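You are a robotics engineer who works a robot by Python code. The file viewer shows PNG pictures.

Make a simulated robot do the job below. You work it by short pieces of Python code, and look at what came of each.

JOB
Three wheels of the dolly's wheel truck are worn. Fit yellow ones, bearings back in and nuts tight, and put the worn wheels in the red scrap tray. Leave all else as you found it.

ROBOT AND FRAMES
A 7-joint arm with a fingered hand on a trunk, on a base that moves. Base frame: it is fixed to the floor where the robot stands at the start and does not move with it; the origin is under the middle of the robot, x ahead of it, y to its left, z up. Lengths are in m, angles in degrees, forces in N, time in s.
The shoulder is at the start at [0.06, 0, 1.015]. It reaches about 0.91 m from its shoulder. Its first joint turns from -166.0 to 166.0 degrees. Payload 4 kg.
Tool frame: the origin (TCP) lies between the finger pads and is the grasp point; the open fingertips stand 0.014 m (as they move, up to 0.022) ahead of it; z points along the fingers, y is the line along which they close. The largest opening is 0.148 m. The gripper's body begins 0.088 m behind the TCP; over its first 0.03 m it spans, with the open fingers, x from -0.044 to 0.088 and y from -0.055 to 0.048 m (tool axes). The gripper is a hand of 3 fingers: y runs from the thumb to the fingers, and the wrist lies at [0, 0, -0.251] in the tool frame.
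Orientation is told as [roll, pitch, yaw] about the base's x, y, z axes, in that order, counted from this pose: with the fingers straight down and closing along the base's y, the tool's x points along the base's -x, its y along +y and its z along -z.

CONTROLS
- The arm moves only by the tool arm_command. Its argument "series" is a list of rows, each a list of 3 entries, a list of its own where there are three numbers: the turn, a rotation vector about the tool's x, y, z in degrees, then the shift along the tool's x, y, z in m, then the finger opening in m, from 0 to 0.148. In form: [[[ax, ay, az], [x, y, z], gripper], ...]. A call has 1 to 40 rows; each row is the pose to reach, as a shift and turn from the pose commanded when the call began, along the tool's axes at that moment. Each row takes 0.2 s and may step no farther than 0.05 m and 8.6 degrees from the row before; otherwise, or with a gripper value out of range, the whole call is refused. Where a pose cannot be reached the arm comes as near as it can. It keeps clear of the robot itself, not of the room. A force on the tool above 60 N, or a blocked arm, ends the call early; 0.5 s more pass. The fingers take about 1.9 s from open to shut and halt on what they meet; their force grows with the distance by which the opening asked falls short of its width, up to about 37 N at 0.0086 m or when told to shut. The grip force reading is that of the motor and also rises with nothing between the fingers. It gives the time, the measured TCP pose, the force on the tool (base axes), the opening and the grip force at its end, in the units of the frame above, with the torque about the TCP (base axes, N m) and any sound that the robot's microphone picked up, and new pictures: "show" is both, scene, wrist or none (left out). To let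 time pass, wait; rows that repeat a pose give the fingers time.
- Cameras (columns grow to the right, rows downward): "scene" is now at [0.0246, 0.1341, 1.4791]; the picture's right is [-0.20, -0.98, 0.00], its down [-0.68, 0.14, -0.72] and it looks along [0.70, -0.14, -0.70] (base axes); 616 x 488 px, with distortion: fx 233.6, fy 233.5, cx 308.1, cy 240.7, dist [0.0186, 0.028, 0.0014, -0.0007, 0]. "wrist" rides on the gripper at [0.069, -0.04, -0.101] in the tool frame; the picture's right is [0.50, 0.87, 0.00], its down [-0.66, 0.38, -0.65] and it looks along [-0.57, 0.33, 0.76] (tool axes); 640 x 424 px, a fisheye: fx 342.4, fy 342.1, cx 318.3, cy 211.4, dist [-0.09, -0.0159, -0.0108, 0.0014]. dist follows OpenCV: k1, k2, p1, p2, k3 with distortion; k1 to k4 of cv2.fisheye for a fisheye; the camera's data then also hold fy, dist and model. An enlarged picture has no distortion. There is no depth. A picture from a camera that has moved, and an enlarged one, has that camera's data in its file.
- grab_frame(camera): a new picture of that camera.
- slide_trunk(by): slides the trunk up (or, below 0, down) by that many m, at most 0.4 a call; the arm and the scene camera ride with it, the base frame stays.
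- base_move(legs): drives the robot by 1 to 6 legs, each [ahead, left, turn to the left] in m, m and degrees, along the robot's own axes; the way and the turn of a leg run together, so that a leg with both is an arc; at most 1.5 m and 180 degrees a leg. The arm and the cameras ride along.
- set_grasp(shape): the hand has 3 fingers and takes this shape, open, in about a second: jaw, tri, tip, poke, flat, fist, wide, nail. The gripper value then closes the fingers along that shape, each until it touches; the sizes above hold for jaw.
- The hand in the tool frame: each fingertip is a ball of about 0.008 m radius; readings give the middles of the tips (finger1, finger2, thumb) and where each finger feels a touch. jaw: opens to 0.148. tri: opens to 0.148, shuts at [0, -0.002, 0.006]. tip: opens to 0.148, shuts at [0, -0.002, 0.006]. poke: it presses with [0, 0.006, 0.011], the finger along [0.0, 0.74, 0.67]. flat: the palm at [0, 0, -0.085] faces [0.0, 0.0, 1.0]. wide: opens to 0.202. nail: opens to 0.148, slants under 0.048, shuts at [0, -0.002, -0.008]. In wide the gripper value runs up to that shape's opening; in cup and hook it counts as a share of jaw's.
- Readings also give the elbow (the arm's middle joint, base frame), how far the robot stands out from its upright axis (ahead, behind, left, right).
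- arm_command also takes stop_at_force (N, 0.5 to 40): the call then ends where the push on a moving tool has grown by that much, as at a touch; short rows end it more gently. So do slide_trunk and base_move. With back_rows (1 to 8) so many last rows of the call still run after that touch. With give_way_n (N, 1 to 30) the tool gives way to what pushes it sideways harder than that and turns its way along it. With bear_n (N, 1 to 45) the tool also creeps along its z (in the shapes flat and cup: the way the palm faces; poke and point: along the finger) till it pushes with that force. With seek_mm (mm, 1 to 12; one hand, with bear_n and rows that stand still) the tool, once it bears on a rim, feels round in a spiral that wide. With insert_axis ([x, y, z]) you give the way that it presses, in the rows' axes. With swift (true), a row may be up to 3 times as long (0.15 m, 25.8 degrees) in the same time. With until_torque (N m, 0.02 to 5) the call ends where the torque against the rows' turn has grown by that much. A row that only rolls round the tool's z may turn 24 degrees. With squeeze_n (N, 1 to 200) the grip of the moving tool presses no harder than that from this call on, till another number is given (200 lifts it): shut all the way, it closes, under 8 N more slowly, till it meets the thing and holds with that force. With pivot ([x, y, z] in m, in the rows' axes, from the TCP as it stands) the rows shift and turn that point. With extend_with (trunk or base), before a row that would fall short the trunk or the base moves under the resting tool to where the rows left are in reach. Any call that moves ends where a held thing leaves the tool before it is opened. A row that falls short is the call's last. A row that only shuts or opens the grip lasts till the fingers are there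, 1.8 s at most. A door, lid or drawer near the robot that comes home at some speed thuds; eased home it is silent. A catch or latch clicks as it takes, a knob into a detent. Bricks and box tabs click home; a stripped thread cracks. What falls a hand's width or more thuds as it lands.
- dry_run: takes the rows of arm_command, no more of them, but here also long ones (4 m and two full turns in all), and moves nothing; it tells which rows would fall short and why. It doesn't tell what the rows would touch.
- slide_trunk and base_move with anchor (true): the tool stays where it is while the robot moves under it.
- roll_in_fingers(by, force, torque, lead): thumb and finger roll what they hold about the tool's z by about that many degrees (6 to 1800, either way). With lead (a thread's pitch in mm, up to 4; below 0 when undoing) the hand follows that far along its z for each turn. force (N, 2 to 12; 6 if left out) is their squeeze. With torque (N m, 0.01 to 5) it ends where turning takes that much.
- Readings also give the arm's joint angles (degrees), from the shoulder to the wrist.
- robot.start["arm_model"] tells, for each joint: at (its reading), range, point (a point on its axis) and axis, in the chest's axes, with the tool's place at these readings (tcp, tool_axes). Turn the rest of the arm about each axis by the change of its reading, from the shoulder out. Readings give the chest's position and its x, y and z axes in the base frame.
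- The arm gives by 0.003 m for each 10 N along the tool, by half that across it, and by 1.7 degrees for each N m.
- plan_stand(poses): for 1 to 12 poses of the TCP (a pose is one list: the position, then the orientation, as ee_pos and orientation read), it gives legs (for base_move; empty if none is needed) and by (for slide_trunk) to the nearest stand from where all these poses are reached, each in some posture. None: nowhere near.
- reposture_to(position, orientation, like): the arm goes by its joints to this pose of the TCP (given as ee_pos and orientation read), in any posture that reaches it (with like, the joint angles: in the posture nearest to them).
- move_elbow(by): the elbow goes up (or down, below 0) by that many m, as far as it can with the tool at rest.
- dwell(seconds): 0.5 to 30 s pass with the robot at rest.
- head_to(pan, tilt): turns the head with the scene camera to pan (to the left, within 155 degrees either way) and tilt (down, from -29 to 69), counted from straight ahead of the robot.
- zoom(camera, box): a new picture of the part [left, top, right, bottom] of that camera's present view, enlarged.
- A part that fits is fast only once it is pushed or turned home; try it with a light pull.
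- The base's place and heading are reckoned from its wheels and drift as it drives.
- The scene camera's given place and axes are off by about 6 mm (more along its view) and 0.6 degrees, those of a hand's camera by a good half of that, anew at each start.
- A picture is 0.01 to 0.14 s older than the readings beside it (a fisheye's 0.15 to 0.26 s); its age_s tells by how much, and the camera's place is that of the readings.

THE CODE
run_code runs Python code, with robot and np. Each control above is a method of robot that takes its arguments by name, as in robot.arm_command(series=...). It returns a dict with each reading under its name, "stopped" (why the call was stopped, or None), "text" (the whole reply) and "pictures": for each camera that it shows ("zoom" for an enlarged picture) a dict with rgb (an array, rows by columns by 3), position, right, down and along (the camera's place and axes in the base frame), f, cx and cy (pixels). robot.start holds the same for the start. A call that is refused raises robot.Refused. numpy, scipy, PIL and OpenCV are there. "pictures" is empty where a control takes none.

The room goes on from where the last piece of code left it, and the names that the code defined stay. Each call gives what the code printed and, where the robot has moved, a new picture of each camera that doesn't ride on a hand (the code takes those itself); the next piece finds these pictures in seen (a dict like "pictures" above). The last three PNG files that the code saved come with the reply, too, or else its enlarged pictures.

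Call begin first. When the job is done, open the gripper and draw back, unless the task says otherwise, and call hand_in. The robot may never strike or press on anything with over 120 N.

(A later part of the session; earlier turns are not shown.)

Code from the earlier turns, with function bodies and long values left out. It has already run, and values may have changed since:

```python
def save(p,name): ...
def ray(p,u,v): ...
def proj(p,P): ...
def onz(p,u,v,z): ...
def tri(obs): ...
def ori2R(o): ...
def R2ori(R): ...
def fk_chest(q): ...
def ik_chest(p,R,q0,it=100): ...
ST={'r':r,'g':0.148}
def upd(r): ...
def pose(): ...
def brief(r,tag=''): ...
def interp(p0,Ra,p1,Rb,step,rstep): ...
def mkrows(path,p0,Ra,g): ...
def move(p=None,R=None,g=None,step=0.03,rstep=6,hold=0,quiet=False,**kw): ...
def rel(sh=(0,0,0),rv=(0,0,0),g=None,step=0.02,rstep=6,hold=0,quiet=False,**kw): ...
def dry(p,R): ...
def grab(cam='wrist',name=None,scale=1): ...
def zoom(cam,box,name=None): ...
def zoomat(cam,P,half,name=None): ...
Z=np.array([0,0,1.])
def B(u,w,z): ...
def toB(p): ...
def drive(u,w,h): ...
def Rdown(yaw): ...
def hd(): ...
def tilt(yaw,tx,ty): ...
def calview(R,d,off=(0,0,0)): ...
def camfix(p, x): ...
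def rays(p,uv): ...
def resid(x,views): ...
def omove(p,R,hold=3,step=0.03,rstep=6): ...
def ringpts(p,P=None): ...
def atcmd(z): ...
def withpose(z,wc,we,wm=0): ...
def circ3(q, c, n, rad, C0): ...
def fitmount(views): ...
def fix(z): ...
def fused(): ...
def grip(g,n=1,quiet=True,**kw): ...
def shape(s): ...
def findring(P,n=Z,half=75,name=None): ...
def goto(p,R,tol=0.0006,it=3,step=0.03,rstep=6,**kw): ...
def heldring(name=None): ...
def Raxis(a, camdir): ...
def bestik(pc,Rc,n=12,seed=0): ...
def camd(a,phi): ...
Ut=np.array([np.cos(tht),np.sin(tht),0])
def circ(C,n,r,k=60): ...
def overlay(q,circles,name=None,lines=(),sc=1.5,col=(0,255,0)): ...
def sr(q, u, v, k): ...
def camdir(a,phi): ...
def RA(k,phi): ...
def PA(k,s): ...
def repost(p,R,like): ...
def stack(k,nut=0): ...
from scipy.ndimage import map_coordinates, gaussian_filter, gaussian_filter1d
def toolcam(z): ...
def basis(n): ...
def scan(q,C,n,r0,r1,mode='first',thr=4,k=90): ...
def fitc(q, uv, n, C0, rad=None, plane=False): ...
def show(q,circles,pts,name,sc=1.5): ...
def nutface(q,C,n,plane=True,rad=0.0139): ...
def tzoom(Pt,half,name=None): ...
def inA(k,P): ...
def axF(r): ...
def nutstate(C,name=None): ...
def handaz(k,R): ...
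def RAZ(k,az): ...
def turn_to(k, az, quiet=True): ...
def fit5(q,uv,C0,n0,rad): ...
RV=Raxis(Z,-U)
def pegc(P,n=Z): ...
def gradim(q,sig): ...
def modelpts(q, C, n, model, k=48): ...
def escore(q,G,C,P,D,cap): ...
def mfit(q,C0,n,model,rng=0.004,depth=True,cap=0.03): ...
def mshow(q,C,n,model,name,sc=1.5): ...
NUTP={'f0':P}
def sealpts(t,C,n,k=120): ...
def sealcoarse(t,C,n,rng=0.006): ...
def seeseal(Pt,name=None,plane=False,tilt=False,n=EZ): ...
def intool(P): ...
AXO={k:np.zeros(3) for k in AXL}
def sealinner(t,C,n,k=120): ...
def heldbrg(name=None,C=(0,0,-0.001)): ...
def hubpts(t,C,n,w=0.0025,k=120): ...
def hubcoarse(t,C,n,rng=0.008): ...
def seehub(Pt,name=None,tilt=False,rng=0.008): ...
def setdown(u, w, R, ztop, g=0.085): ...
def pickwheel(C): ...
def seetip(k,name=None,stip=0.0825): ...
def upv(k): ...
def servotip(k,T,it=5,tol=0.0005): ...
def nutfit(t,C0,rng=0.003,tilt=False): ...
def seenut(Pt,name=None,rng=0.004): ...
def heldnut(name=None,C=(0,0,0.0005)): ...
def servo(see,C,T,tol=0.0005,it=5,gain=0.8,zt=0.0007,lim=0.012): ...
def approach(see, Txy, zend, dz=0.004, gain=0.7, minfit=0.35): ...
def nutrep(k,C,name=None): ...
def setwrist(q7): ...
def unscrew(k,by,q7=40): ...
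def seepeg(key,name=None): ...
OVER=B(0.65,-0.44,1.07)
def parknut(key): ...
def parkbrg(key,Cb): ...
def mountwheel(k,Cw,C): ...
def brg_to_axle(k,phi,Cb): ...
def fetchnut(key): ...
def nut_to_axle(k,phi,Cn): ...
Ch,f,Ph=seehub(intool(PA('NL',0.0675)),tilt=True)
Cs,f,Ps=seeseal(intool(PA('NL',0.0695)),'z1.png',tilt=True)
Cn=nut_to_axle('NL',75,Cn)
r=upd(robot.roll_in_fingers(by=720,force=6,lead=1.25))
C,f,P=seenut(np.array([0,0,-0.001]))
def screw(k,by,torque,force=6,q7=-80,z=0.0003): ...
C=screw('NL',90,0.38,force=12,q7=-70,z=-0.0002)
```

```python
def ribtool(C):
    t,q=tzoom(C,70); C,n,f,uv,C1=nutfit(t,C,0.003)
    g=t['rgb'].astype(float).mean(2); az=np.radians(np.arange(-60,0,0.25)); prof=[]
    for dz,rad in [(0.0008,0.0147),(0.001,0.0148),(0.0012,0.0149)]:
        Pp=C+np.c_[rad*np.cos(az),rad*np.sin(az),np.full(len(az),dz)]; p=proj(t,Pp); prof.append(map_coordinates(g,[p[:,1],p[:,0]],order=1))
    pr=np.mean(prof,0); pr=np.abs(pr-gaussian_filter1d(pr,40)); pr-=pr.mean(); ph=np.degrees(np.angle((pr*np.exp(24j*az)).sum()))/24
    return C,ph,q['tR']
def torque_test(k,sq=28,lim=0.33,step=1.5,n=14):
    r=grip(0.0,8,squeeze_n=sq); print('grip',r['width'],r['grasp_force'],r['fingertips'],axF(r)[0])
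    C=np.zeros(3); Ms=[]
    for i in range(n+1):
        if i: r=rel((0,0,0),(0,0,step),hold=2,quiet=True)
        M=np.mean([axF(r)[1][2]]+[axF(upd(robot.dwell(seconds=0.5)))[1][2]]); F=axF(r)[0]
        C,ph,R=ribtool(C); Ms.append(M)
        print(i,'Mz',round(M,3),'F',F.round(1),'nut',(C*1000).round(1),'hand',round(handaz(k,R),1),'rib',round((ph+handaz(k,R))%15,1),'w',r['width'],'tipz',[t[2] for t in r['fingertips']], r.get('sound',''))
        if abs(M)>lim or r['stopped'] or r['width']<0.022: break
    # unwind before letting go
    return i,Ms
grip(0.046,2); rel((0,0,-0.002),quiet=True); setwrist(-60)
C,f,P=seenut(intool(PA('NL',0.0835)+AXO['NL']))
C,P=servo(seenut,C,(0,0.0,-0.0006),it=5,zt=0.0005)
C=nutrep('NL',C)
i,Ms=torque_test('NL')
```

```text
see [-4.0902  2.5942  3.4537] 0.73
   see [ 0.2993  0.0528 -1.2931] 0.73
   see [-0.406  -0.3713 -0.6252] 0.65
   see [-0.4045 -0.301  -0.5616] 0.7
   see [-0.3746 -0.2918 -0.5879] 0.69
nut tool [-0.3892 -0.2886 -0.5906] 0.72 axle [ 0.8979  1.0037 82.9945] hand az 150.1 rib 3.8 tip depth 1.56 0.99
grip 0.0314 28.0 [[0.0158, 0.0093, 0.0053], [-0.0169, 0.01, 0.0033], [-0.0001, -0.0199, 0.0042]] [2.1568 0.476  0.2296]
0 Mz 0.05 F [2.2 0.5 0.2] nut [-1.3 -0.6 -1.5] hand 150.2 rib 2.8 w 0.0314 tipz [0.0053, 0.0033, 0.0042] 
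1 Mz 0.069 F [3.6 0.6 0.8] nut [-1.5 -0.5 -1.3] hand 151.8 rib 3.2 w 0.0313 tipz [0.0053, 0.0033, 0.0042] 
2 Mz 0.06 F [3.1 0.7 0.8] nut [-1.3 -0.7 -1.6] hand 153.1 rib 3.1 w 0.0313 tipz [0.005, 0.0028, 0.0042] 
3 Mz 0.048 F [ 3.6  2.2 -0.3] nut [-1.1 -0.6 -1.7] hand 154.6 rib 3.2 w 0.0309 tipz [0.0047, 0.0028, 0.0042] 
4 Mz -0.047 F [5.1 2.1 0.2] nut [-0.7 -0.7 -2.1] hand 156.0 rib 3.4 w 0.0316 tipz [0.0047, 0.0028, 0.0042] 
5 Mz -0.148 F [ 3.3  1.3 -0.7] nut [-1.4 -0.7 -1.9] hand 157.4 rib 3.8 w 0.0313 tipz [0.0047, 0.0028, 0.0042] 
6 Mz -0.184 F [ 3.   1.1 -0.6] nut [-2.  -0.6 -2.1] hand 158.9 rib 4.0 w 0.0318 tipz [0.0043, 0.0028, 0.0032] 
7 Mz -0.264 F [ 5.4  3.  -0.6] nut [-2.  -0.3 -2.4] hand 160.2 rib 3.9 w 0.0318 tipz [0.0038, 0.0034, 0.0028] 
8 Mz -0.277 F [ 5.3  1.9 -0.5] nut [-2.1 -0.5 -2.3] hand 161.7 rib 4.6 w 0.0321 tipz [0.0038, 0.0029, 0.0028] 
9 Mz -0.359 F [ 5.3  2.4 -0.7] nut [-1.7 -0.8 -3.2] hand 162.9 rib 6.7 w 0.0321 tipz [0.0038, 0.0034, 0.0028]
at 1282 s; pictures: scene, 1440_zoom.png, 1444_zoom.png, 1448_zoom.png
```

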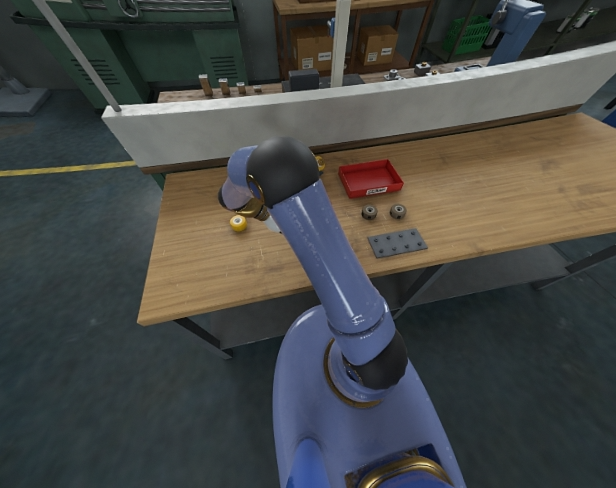

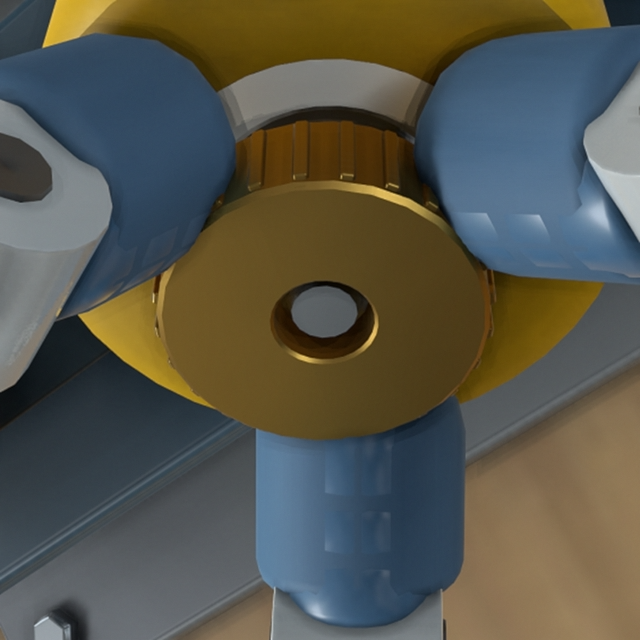

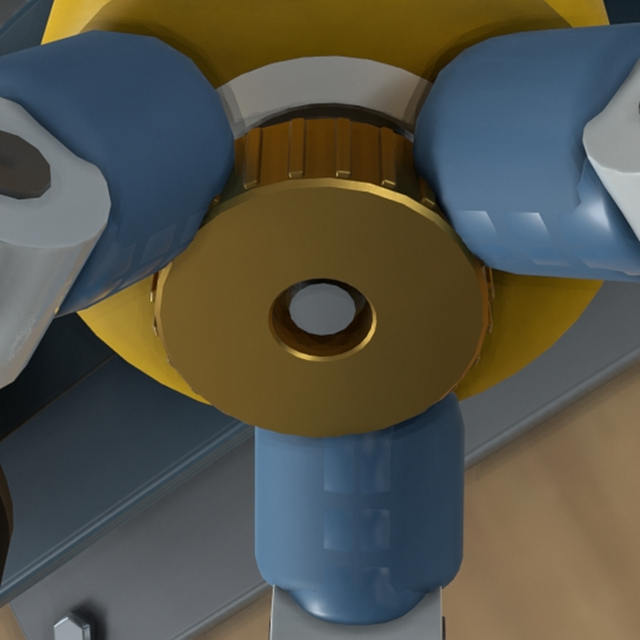

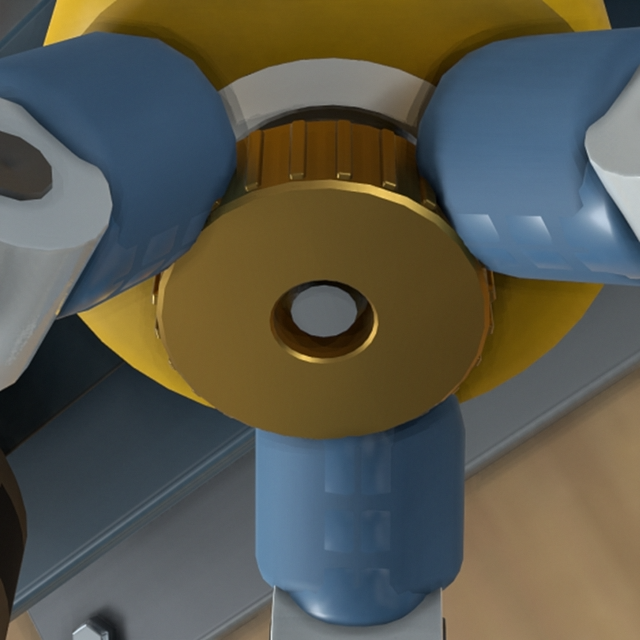

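```python
def tstep(k,step):
    r=rel((0,0,0),(0,0,step),hold=2,quiet=True)
    M=np.mean([axF(r)[1][2]]+[axF(upd(robot.dwell(seconds=0.5)))[1][2] for _ in range(2)]); F=axF(r)[0]
    C,ph,R=ribtool(np.array([-0.001,0,-0.002]))
    print('Mz',round(M,3),'F',F.round(1),'nut',(C*1000).round(1),'hand',round(handaz(k,R),1),'rib',round((ph+handaz(k,R))%15,1),'w',r['width'],'tipz',[t[2] for t in r['fingertips']],[l for l in r['text'].split('\n') if 'sound' in l or 'hear' in l]); return M
for j in range(4):
    M=tstep('NL',1.5)
    if abs(M)>0.40: break
r=rel((0,0,0),(0,0,-5),hold=1,quiet=True); print(axF(r))
r=grip(0.046,4,quiet=False)
C=nutrep('NL',np.array([-0.001,0,-0.001]),'z1.png')
```

```text
Mz -0.398 F [5.7 1.7 0.2] nut [-2.1 -0.6 -2.2] hand 164.4 rib 5.1 w 0.0316 tipz [0.0038, 0.0027, 0.0028] []
Mz -0.437 F [5.8 1.3 0.4] nut [-1.4 -1.2 -3.1] hand 165.8 rib 5.7 w 0.0318 tipz [0.0038, 0.0027, 0.0032] []
(array([ 8.6623,  3.4084, -0.6986]), array([-0.0065,  0.0522, -0.2907]))
 t 1289.8 p [0.743, -0.1023, 0.9732] o [-43.0, 14.3, 36.5] F [-0.82, 0.43, 1.35] M [0.05, -0.05, 0.01] w 0.0468 gf 0.1 q [-25.5, 36.3, 0.9, 102.4, -40.1, 72.9, -56.7]  
    ['touch: [-, [-0.0289, 0.0111, 0.0152], -]', "joints allow a turn about the tool's z of: [310.0, -130.0]"]
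   tips [[0.0268, 0.0168, 0.006], [-0.0266, 0.0156, 0.0054], [0.0005, -0.0306, 0.0053]]
nut tool [-2.2869 -1.9355 -2.3722] 0.63 axle [-0.8503  1.7613 84.3045] hand az 160.7 rib 6.8 tip depth 1.44 0.9
at 1290 s; pictures: scene, z1.png
```

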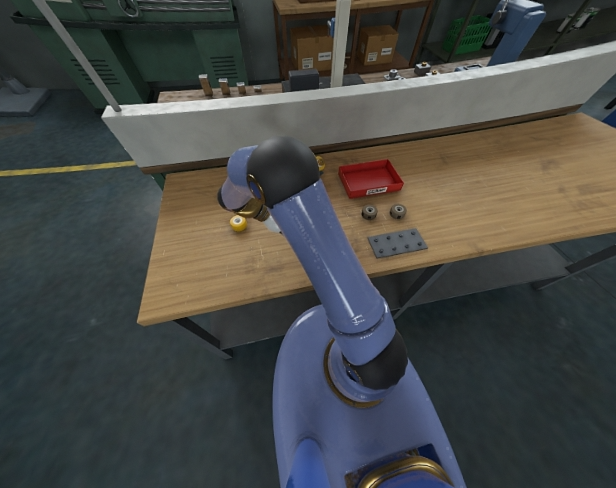

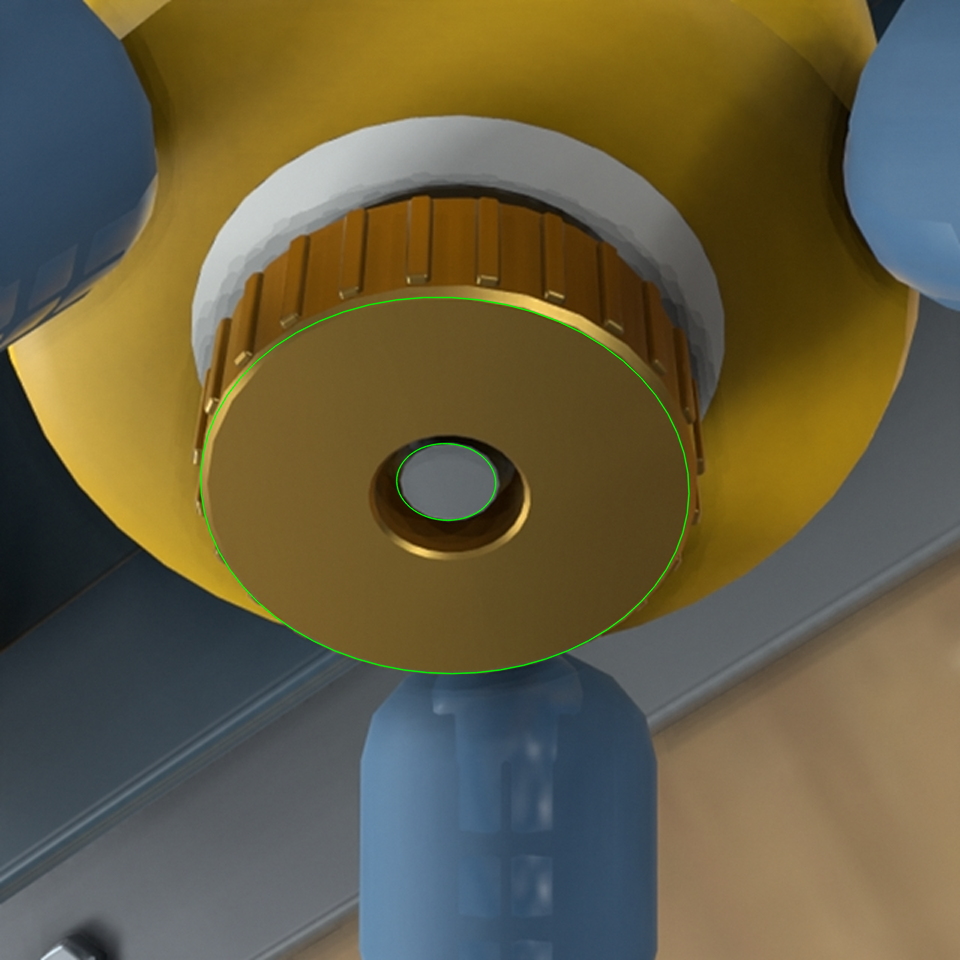

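```python
r=rel((0,0,-0.05),step=0.01,quiet=True)
AXO['FL']=Ut*0.001-upv('FL')*0.0003
r=move(PA('FL',0.135),RA('FL',0))
r=move(PA('FL',0.108)+AXO['FL'],RA('FL',0),hold=2,step=0.01)
C,P=servo(seenut,intool(PA('FL',0.0835)+AXO['FL']),(0,0.0,0.010),it=1)
C,P=servo(seenut,C,(0,0.0,-0.0003),it=5,zt=0.0005); print(inA('FL',P))
C=nutrep('FL',C,'z1.png')
r=grip(0.0,8,squeeze_n=28); print('grip',r['width'],r['grasp_force'],r['fingertips'],axF(r)[0])
pk=0
for j in range(20):
    M=tstep('FL',-1.5); pk=max(pk,M)
    if M>0.55 or ST['r']['width']<0.022 or (pk>0.2 and M<0.08): break
```

```text
t 1294.5 p [0.8249, -0.0249, 1.0089] o [-40.7, -20.8, 0.7] F [0.5, -0.8, 0.0] M [0.03, -0.01, -0.02] w 0.0463 gf 0.0 q [-29.3, 48.8, -7.9, 71.0, -33.9, 84.0, -23.4]  
    ["joints allow a turn about the tool's z of: [250.0, -160.0]"]
 t 1295.6 p [0.8294, -0.0444, 0.99] o [-40.7, -20.9, 1.4] F [0.27, -0.59, -0.33] M [-0.03, -0.01, 0.01] w 0.0463 gf 0.1 q [-28.3, 48.1, -8.3, 75.9, -34.8, 79.3, -22.4]  
    ["joints allow a turn about the tool's z of: [250.0, -160.0]"]
   see [-0.8028  1.0179 26.1635] 0.91
   see [ 0.9043 -0.4688  7.5185] 0.95
   see [ 0.9652 -0.4681  7.4077] 0.93
   see [-0.4243 -1.4931  1.1102] 0.98
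   see [-1.4441 -0.728   0.4685] 0.94
   see [ 0.7973  0.9013 -0.5836] 0.94
   see [-0.4827  0.3519 -1.0804] 0.95
   see [-0.4132  0.4113 -1.1073] 0.93
[ 1.5816  0.8347 83.4805]
nut tool [-0.4282  0.3987 -1.0795] 0.94 axle [ 1.5885  0.853  83.4527] hand az -150.1 rib 0.1 tip depth 1.52 1.0
grip 0.0302 19.4 [[0.0163, 0.0101, 0.0036], [-0.0177, 0.009, 0.0042], [0.0003, -0.0197, 0.0044]] [ 0.3829 -0.1122 -0.3787]
Mz 0.081 F [ 1.1 -0.9  0.4] nut [ 0.1  0.9 -1.8] hand -151.4 rib 0.1 w 0.0304 tipz [0.0036, 0.0032, 0.0043] []
Mz 0.124 F [ 0.6 -1.9  1.8] nut [-0.1  0.7 -1.8] hand -153.2 rib 14.8 w 0.0303 tipz [0.0047, 0.0032, 0.0043] []
Mz 0.159 F [ 3.1 -3.5  1.2] nut [ 0.1  0.6 -1.7] hand -154.3 rib 14.8 w 0.0303 tipz [0.0037, 0.0043, 0.0038] []
Mz 0.171 F [ 2.2 -2.5  2.1] nut [ 0.1  0.6 -1.6] hand -156.1 rib 14.7 w 0.0303 tipz [0.0037, 0.0043, 0.0038] []
Mz 0.185 F [ 0.6 -2.5  2.4] nut [ 0.1  0.5 -1.6] hand -157.4 rib 14.6 w 0.0303 tipz [0.0037, 0.0026, 0.0038] []
Mz 0.177 F [-0.8 -0.5  1. ] nut [ 0.4  0.8 -1.4] hand -158.9 rib 14.7 w 0.0302 tipz [0.0037, 0.0034, 0.0038] []
Mz 0.236 F [-0.8  2.1  3.9] nut [ 0.8  0.6 -1.5] hand -160.3 rib 14.8 w 0.0301 tipz [0.0037, 0.0034, 0.0038] []
Mz 0.304 F [-1.1  3.3  3. ] nut [ 0.6  0.7 -1.3] hand -161.8 rib 15.0 w 0.0301 tipz [0.0041, 0.0034, 0.0034] []
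Mz 0.305 F [-1.   3.5  2.6] nut [ 0.7  0.7 -1.3] hand -163.3 rib 12.6 w 0.0301 tipz [0.0041, 0.0034, 0.0034] []
Mz 0.281 F [-1.3  4.   2.7] nut [ 0.6  0.7 -1.1] hand -164.6 rib 10.5 w 0.0302 tipz [0.0035, 0.0032, 0.0034] []
Mz 0.285 F [-0.7  2.4  3.6] nut [ 0.5  0.5 -1. ] hand -166.4 rib 10.6 w 0.0302 tipz [0.0045, 0.0032, 0.0047] []
Mz 0.285 F [-0.4  1.5  4.4] nut [ 0.3  0.4 -0.9] hand -167.9 rib 10.6 w 0.0302 tipz [0.0045, 0.003, 0.0047] []
Mz 0.267 F [-0.7  1.3  4.3] nut [ 0.2  0.2 -0.9] hand -169.1 rib 10.8 w 0.0304 tipz [0.0045, 0.003, 0.0047] []
Mz 0.232 F [ 1.3 -0.9  3.2] nut [-0.4  1.  -0.6] hand -170.9 rib 10.3 w 0.0294 tipz [0.003, 0.0039, 0.0037] []
Mz 0.112 F [ 1.5 -1.7  2.7] nut [-0.9  1.3 -0.6] hand -172.7 rib 10.4 w 0.0293 tipz [0.0026, 0.0041, 0.0037] []
Mz 0.049 F [ 3.7 -2.6  2. ] nut [-1.1  1.6 -0.6] hand -174.1 rib 10.4 w 0.0292 tipz [0.004, 0.0042, 0.0037] []
at 1332 s; pictures: scene, z1.png
```

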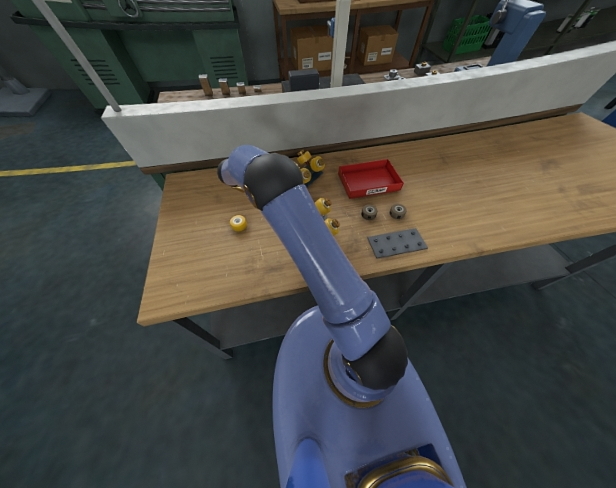

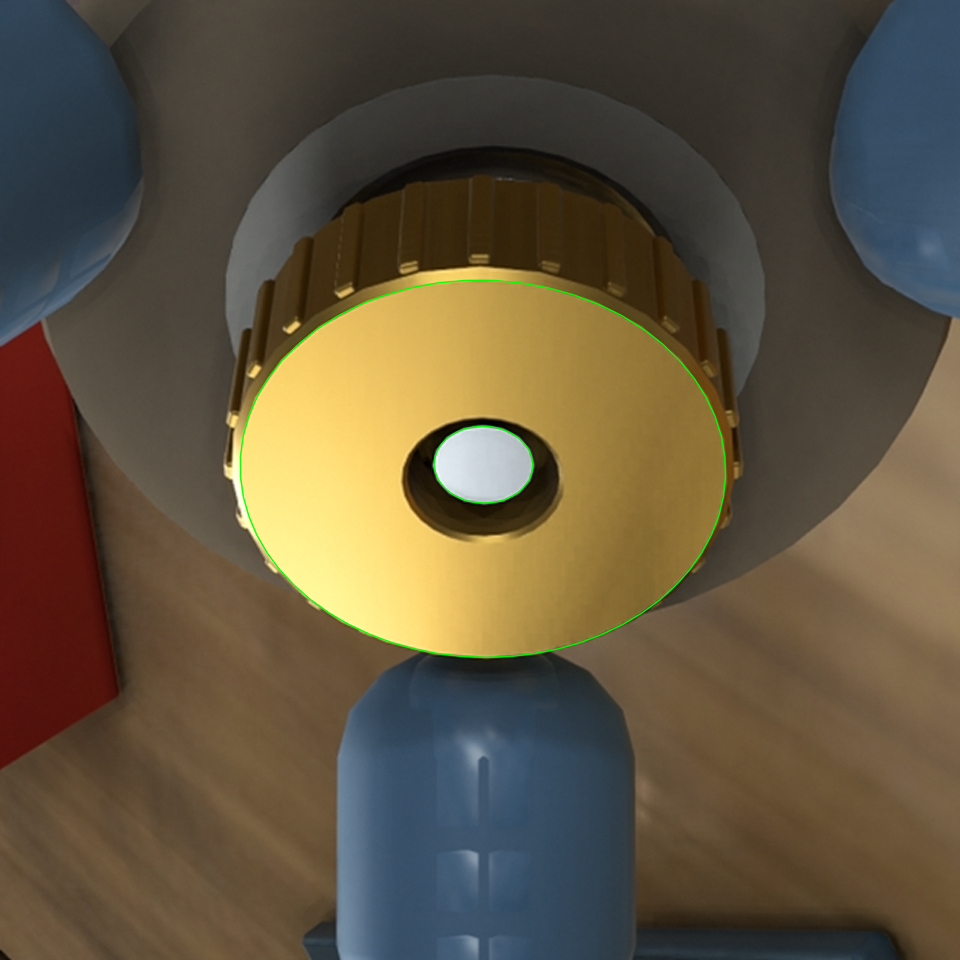

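```python
grip(0.046,3); rel((0,0,-0.002),quiet=True); setwrist(20)
C,f,P=seenut(intool(PA('FL',0.0835)+AXO['FL']))
C,P=servo(seenut,C,(0,0.0,0.0),it=4)
C=nutrep('FL',C)
grip(0.036,2)
r=upd(robot.roll_in_fingers(by=-60,force=12,torque=0.6,lead=-1.25)); brief(r); ST['g']=0.036
C=nutrep('FL',np.zeros(3),'z1.png')
```

```text
see [0.8806 0.3641 1.6643] 0.9
   see [-0.0277  0.0871  0.7309] 0.88
   see [ 0.7059 -0.6705 -0.4739] 0.86
   see [ 0.1861  0.3528 -0.6437] 0.81
nut tool [ 0.1745  0.3706 -0.5994] 0.82 axle [ 1.3404  0.3131 82.6098] hand az -97.3 rib 10.5 tip depth 1.52 1.0
 t 1348.6 p [0.8412, -0.0603, 0.9728] o [-42.9, -16.3, 7.1] F [-1.12, 0.97, -0.05] M [-0.01, -0.01, 0.0] w 0.034 gf 0.0 q [-26.1, 49.0, -7.4, 77.8, -36.7, 76.5, -28.3]  
    ['touch: [-, -, [0.0034, -0.0271, 0.0152]]', 'fingers rolled: -60.0', 'strokes: 1']
nut tool [ 2.1098  0.3989 -0.46  ] 0.97 axle [ 1.4325  0.8728 82.8177] hand az -157.2 rib 10.7 tip depth 1.52 1.0
at 1349 s; pictures: scene, z1.png
```

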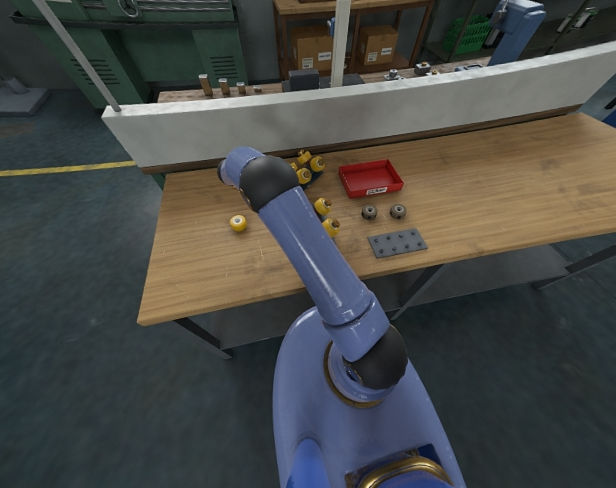

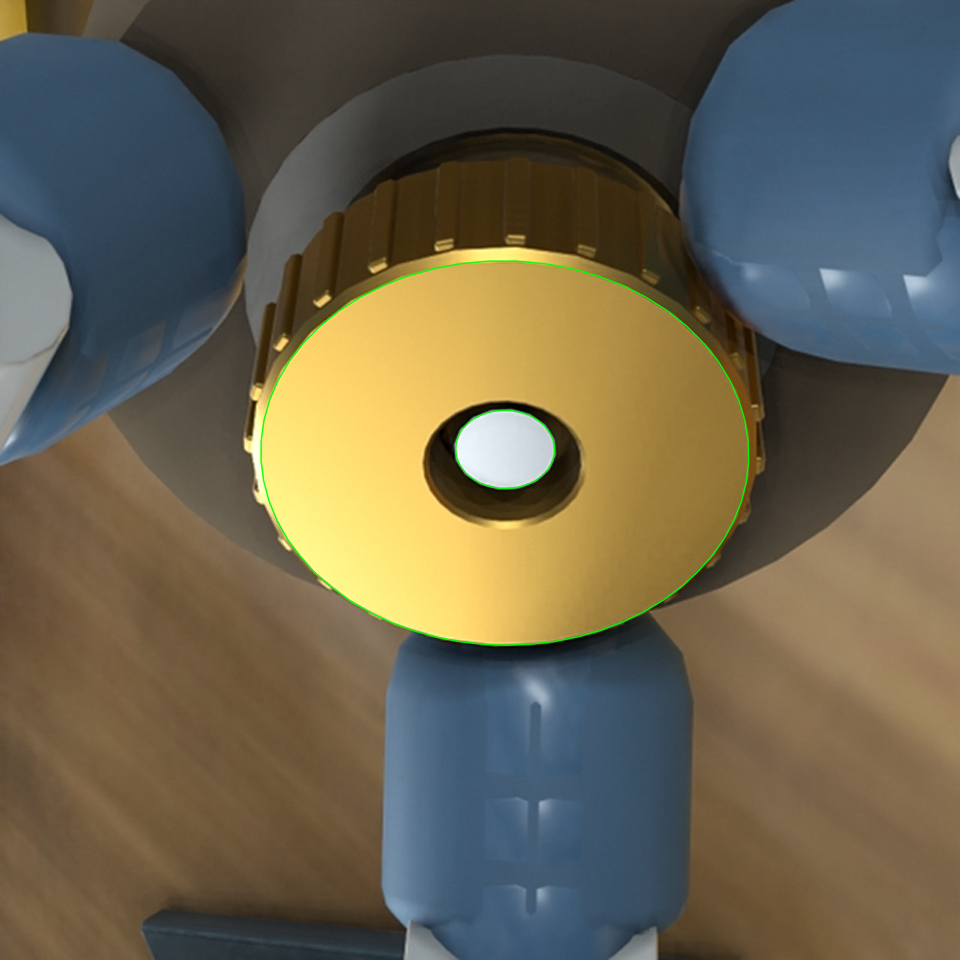

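```python
grip(0.046,3); rel((0,0,-0.002),quiet=True); setwrist(0)
C,f,P=seenut(intool(PA('FL',0.0835)+AXO['FL']))
C,P=servo(seenut,C,(0,0.0,-0.0003),it=5,zt=0.0005)
r=grip(0.0,8,squeeze_n=32); r=grip(0.0,8); print('grip',r['width'],r['grasp_force'],r['fingertips'],axF(r)[0])
pk=0
for j in range(20):
    M=tstep('FL',-2.5); pk=max(pk,M)
    if M>0.6 or ST['r']['width']<0.022 or (pk>0.2 and M<0.06): break
print(ST['r']['grasp_force'])
C=nutrep('FL',np.array([0,0,-0.001]),'z1.png')
```

```text
see [ 1.6904 -1.0466  1.4928] 0.99
   see [ 0.1138  0.1342 -0.7264] 0.97
grip 0.0316 32.0 [[0.018, 0.0099, 0.0026], [-0.0168, 0.0092, 0.0023], [-0.0001, -0.0175, 0.0038]] [ 0.1945 -3.7541  1.8919]
Mz -0.027 F [ 1.5 -3.8  1.1] nut [ 0.1  1.5 -2. ] hand -125.8 rib 10.7 w 0.0314 tipz [0.0035, 0.0014, 0.0038] []
Mz 0.078 F [ 1.4 -4.3  1.4] nut [-0.   1.4 -2. ] hand -128.0 rib 10.4 w 0.0316 tipz [0.0035, 0.0018, 0.0043] []
Mz 0.179 F [ 1.6 -4.1  1.5] nut [-0.3  1.4 -1.9] hand -130.2 rib 10.0 w 0.0318 tipz [0.0029, 0.0018, 0.0049] []
Mz 0.262 F [ 2.  -3.9  1.6] nut [ 0.1  1.7 -1.9] hand -132.6 rib 10.3 w 0.0316 tipz [0.0032, 0.0018, 0.0047] []
Mz 0.268 F [ 1.5 -4.4  2.1] nut [ 0.2  1.9 -1.8] hand -135.2 rib 6.5 w 0.0314 tipz [0.0031, 0.002, 0.0047] []
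Mz 0.202 F [ 1.5 -4.2  2.2] nut [ 0.5  2.1 -1.9] hand -137.7 rib 2.7 w 0.0312 tipz [0.0031, 0.0017, 0.0047] []
Mz 0.193 F [ 2.  -5.   3.3] nut [ 0.5  2.1 -2. ] hand -140.4 rib 0.8 w 0.0316 tipz [0.0034, 0.0017, 0.0047] []
Mz 0.175 F [ 1.8 -5.1  2.7] nut [ 0.4  2.2 -1.8] hand -142.5 rib 13.3 w 0.0315 tipz [0.0034, 0.0017, 0.0047] []
Mz 0.127 F [ 0.7 -6.   2.2] nut [ 0.3  2.2 -1.8] hand -145.2 rib 10.1 w 0.0313 tipz [0.0034, 0.0017, 0.0047] []
Mz 0.07 F [-1.  -4.5  3.1] nut [ 0.5  2.2 -1.9] hand -148.0 rib 6.0 w 0.0312 tipz [0.0024, 0.0017, 0.0047] []
Mz 0.077 F [ 0.1 -3.   2.6] nut [ 0.3  2.4 -1.8] hand -150.4 rib 4.5 w 0.031 tipz [0.0031, 0.0017, 0.0047] []
Mz -0.012 F [ 0.1 -3.2  2.6] nut [ 0.6  2.3 -1.8] hand -153.2 rib 14.4 w 0.0313 tipz [0.0023, 0.0023, 0.0047] []
31.9
nut tool [ 0.6081  2.2771 -1.8458] 0.89 axle [ 0.5588  0.5831 82.4848] hand az -153.2 rib 13.7 tip depth 1.6 1.0
at 1381 s; pictures: scene, z1.png
```

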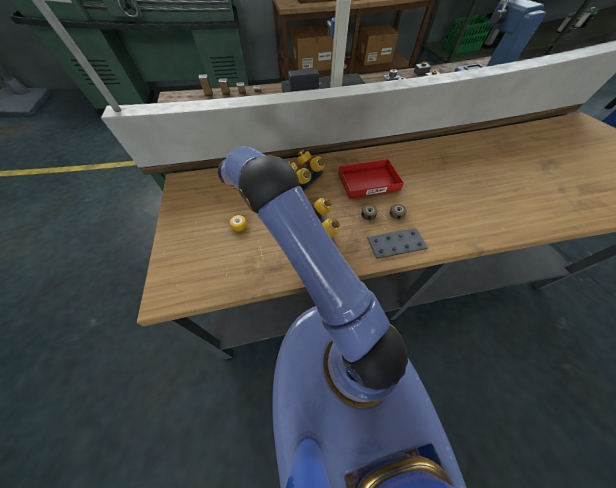

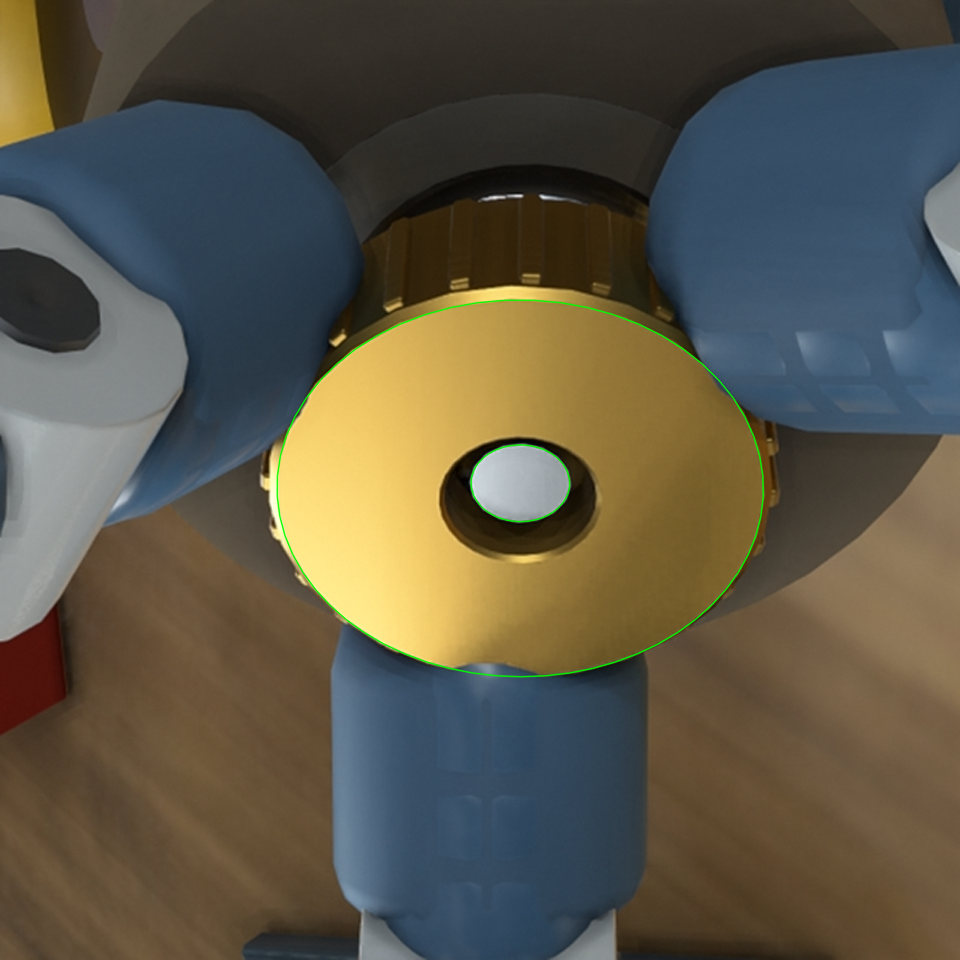

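```python
grip(0.046,4,squeeze_n=200)
r=unscrew('FL',900)
C,f,P=seenut(np.zeros(3)); print(C*1000,f,inA('FL',P))
r=unscrew('FL',900)
assert ST['g']==0.0
r=rel((0,0,-0.008),step=0.002,hold=1,squeeze_n=7)
r=rel((0,0,-0.04),step=0.01,hold=2)
Cn,nn=heldnut('z1.png'); print(handaz('FL',pose()[1]))
```

```text
see [ 0.2451 -0.8121  2.0552] 0.86
   see [-0.0276  0.2716 -0.3311] 0.83
[-0.1128  0.6598 83.0428]
 t 1452.5 p [0.8372, -0.0587, 0.9761] o [-13.6, 43.5, 94.3] F [0.49, -0.25, -0.52] M [0.02, 0.04, -0.02] w 0.0339 gf 0.0 q [-15.7, 48.9, 9.9, 78.0, -47.7, 82.4, -121.1]  
    ['fingers rolled: -900.0', 'strokes: 6']
[-0.3364  0.147  -0.8499] 0.965034965034965 [ 0.749   0.4522 86.9012]
   see [ 0.5731 -0.8022  0.3806] 0.69
   see [0.0902 0.5518 0.1052] 0.68
   see [-0.3198  0.3234  0.193 ] 0.71
[ 1.7068 -0.5617 86.3108]
 t 1497.3 p [0.8368, -0.0532, 0.9799] o [21.2, 40.8, 144.5] F [-0.5, -0.6, -0.7] M [-0.01, -0.02, -0.01] w 0.0254 gf 3.9 q [-12.6, 49.5, 15.9, 77.0, -51.0, 85.5, -156.3] STOP it has come off its thread and is still held
    ['touch: [[0.0115, 0.0084, 0.0057], [-0.0125, 0.0075, 0.0063], [-0.0007, -0.0141, 0.0063]]', 'fingers rolled: -570.0', 'strokes: 4', 'stopped: it has come off its thread and is still held']
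 t 1498.4 p [0.8342, -0.0493, 0.985] o [21.2, 40.8, 144.5] F [0.9, 0.5, -0.5] M [0.01, -0.02, 0.02] w 0.0251 gf 4.8 q [-13.0, 49.3, 16.1, 76.3, -50.8, 86.3, -156.6]  
    ['touch: [[0.0127, 0.0076, 0.0059], [-0.0135, 0.0064, 0.0043], [-0.0015, -0.0147, 0.006]]', "joints allow a turn about the tool's z of: [360.0, -20.0]"]
 t 1499.7 p [0.8213, -0.0229, 1.0141] o [21.2, 40.8, 144.5] F [0.27, 0.13, -0.32] M [0.0, -0.02, 0.0] w 0.0251 gf 4.6 q [-15.7, 49.0, 16.9, 71.5, -49.5, 91.6, -158.2]  
    ['touch: [[0.012, 0.0073, 0.0069], [-0.0128, 0.006, 0.0047], [-0.0004, -0.0147, 0.0057]]', "joints allow a turn about the tool's z of: [360.0, -20.0]"]
held nut [ 0.177  -0.3156 -0.9872] tilt [0.7439 1.2394] 0.78 coarse [ 0.0955 -0.3144 -0.9148]
66.9486865936525
at 1500 s; pictures: scene, z1.png
```

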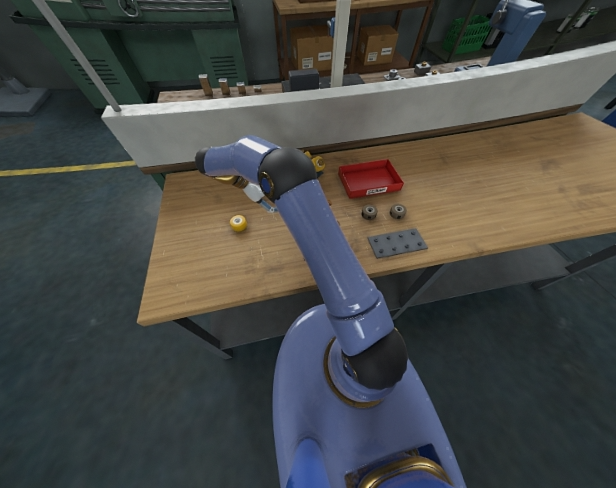

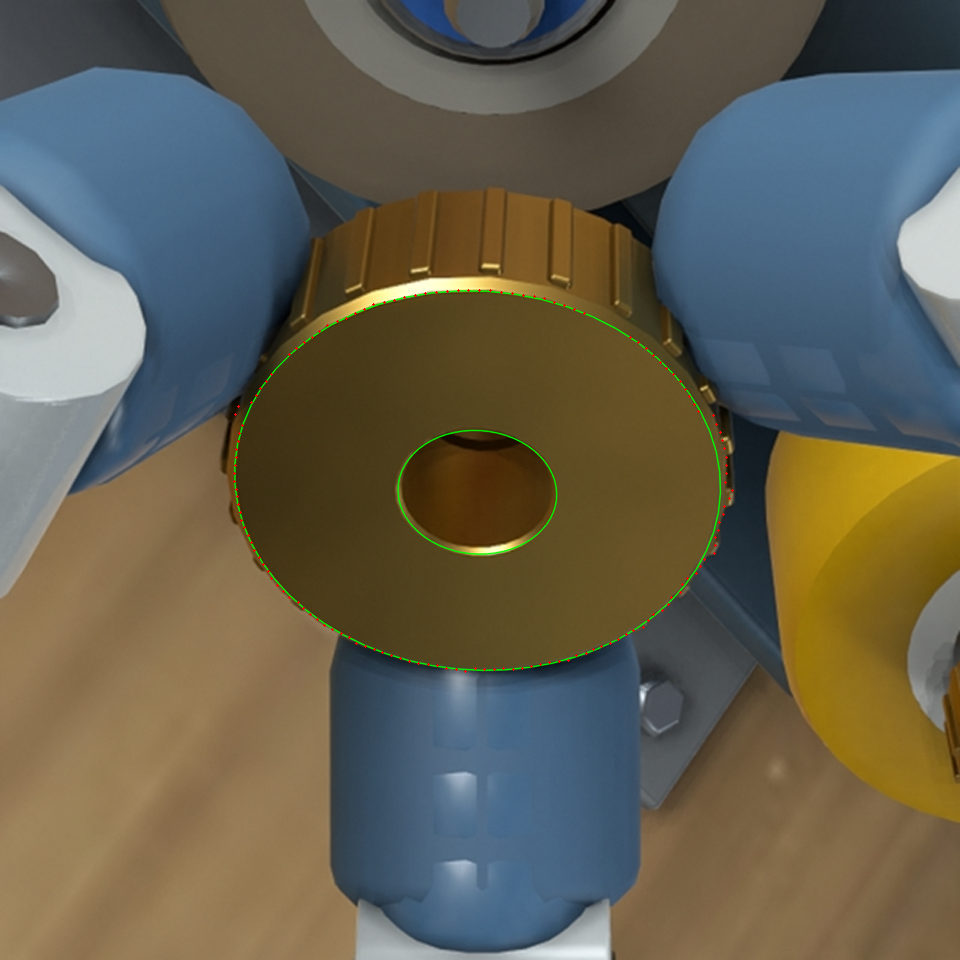

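```python
r=rel((0,0,0),(0,0,110),rstep=10,quiet=True)
r=move(OVER+Z*0.01,RV,step=0.02,rstep=4)
top=parknut('f0')
```

```text
t 1505.9 p [0.768, -0.1582, 1.0795] o [-0.1, 0.1, -7.5] F [0.2, 0.5, 0.3] M [-0.02, 0.03, 0.04] w 0.0242 gf 5.0 q [2.8, 11.4, -1.9, 105.1, 0.5, 63.7, -61.6]  
    ['touch: [[0.0119, 0.0083, 0.0062], [-0.0132, 0.0074, 0.0058], [-0.0012, -0.0146, 0.0053]]', "joints allow a turn about the tool's z of: [240.0, -110.0]"]
held nut [-0.0235  0.0354 -0.2753] tilt [0.2128 1.0825] 0.84 coarse [ 0.2885 -0.1739 -0.7929]
   appr [ 1.1633  1.2758 55.8429] err [1.1348 0.9759] 0.69
   appr [-0.8593  1.389  51.7445] err [-0.8877  1.0891] 0.7
   appr [-0.3195  1.1573 47.1573] err [-0.348   0.8574] 0.68
   appr [-0.2951 -0.1199 42.8804] err [-0.3236 -0.4198] 0.64
   appr [-0.6737 -0.0994 40.3957] err [-0.7021 -0.3993] 0.62
 t 1518.7 p [0.8341, -0.3613, 0.8761] o [0.1, -0.4, -7.6] F [-1.6, 0.4, 1.0] M [-0.01, 0.03, -0.01] w 0.0247 gf 5.1 q [27.6, 36.4, -6.5, 108.2, 6.9, 35.5, -95.1] STOP stopped in row 12: the force on the tool changed by as much as was asked; the commanded pose now lies on the row's line, as far along as the tool got
    ['touch: [[0.0124, 0.0086, 0.0061], [-0.0121, 0.0067, 0.0061], [-0.0006, -0.0144, 0.0061]]', "joints allow a turn about the tool's z of: [310.0, -130.0]", "stopped in row 12: the force on the tool changed by as much as was asked; the commanded pose now lies on the row's line, as far along as the tool got"]
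held nut [-0.0214  0.6266 -0.1981] tilt [ 0.3775 -0.3497] 0.98 coarse [-0.2808  0.713   0.0971]
nut top [ 0.6331 -0.6518  0.8763]
at 1519 s; pictures: scene, z1.png
```

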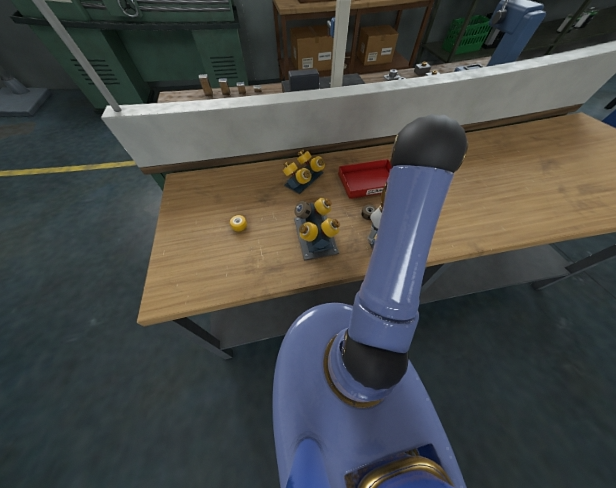

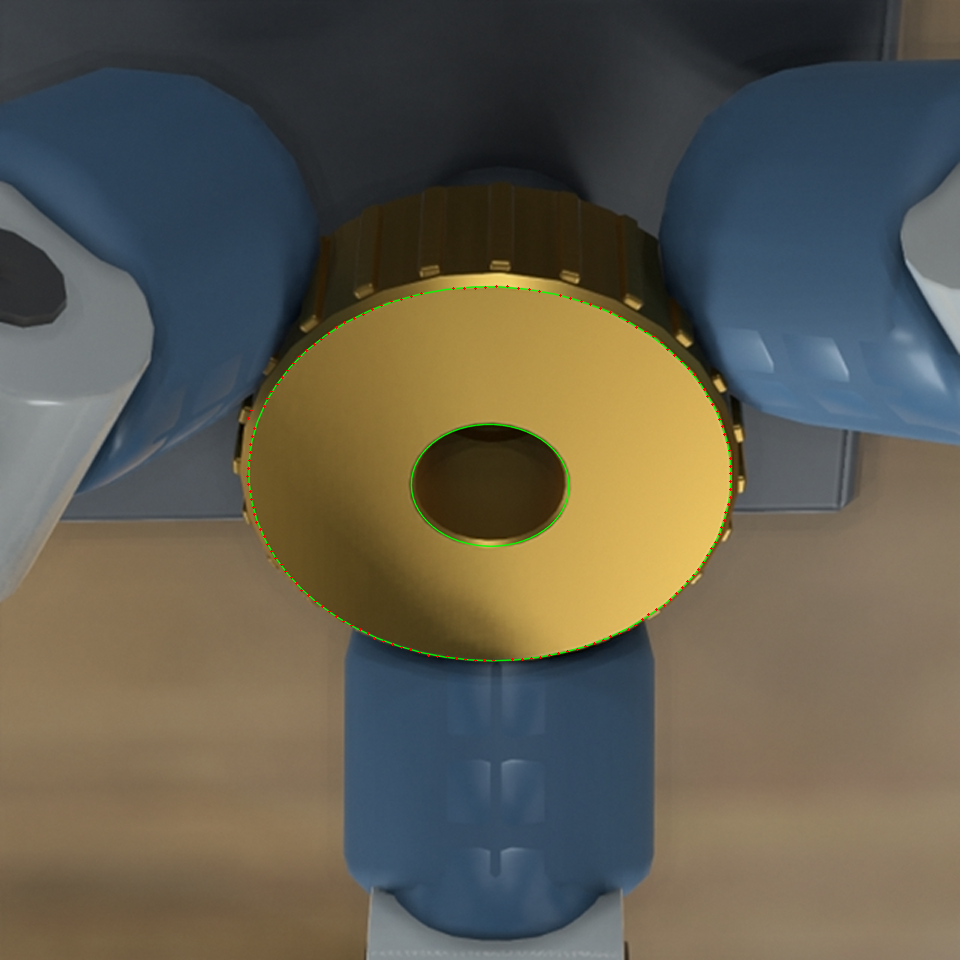

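```python
r=grip(0.042,3); r=rel((0,0,-0.03),step=0.01,hold=2,quiet=True)
C,f,P=seenut(intool(top)); print(toB(P),f); NUTP['f0']=P
r=rel((0,0,-0.10),step=0.03,quiet=True)
shape('tri'); grip(0.085,2)
r=move(OVER+Z*0.01,RV,quiet=True)
r=move(PA('FL',0.16),RA('FL',0),quiet=True)
r=move(PA('FL',0.10)+AXO['FL'],RA('FL',0),hold=2,step=0.012)
C,f,P=seehub(intool(PA('FL',0.0675)),tilt=True); print(inA('FL',P))
C,P=servo(seehub,C,(0,0.0015,0.012),it=1)
C,P=servo(seehub,C,(0,0.0015,-0.009),it=3,tol=0.0007,zt=0.0015); print(inA('FL',P))
W=grab('wrist','w.png',1.5); print(ST['r']['text'])
```

```text
[ 0.6323 -0.6521  0.8765] 0.9507042253521126
 t 1531.2 p [0.8324, -0.0481, 0.9823] o [-40.7, -20.7, 1.2] F [-0.06, 0.41, -1.06] M [0.0, 0.0, 0.01] w 0.0848 gf 0.0 q [-25.2, 48.5, -4.0, 76.6, -37.8, 79.5, -20.1]  
    ["joints allow a turn about the tool's z of: [250.0, -160.0]"]
   hub [-2.4502 -1.4614 32.3101] tilt [-0.1787 -0.1919] 1.0 120
[ 1.5445 -0.0951 67.1818]
   see [-2.3354 -1.4719 32.0534] 1.0
   see [ 0.2393  2.3296 13.2566] 1.0
   see [ 0.1804  2.329  13.3537] 1.0
   see [-0.3178  2.333  -9.2134] 0.98
   see [ 0.3524  0.9578 -8.8088] 0.97
[ 0.372  -0.7013 67.8716]
time_s: 1534.9
ee_pos: [0.8442, -0.0761, 0.9557]
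orientation: [-40.7, -20.7, 1.2]
contact_force: [0.9, -0.2, -0.7]
mean force: [0.13, 0.16, 0.54]
moment: [-0.02, -0.02, 0.01]
width: 0.0848
grasp_force: 0.0
shape: tri
fingertips: [[0.0435, 0.0244, 0.0059], [-0.0432, 0.0252, 0.0055], [0.0003, -0.0495, 0.0058]]
joint angles: [-23.0, 49.2, -5.0, 80.7, -39.1, 73.8, -19.2]
elbow: [0.5728, -0.1006, 1.313]
joints allow a turn about the tool's z of: [250.0, -160.0]
trunk travel left (down, up): [-0.555, 0.035]
robot x, y, heading: [0.3372, -0.3348, 25.8]
stands out: [0.651, 0.306, 0.324, 0.328]
chest position: [0.3342, -0.3353, 1.1197]
chest axes: [[0.9006, 0.4346, -0.0001], [-0.4346, 0.9006, -0.0001], [0.0, 0.0001, 1.0]]
head pan, tilt: [-15.0, 55.0]
at 1535 s; pictures: scene, w.png
```

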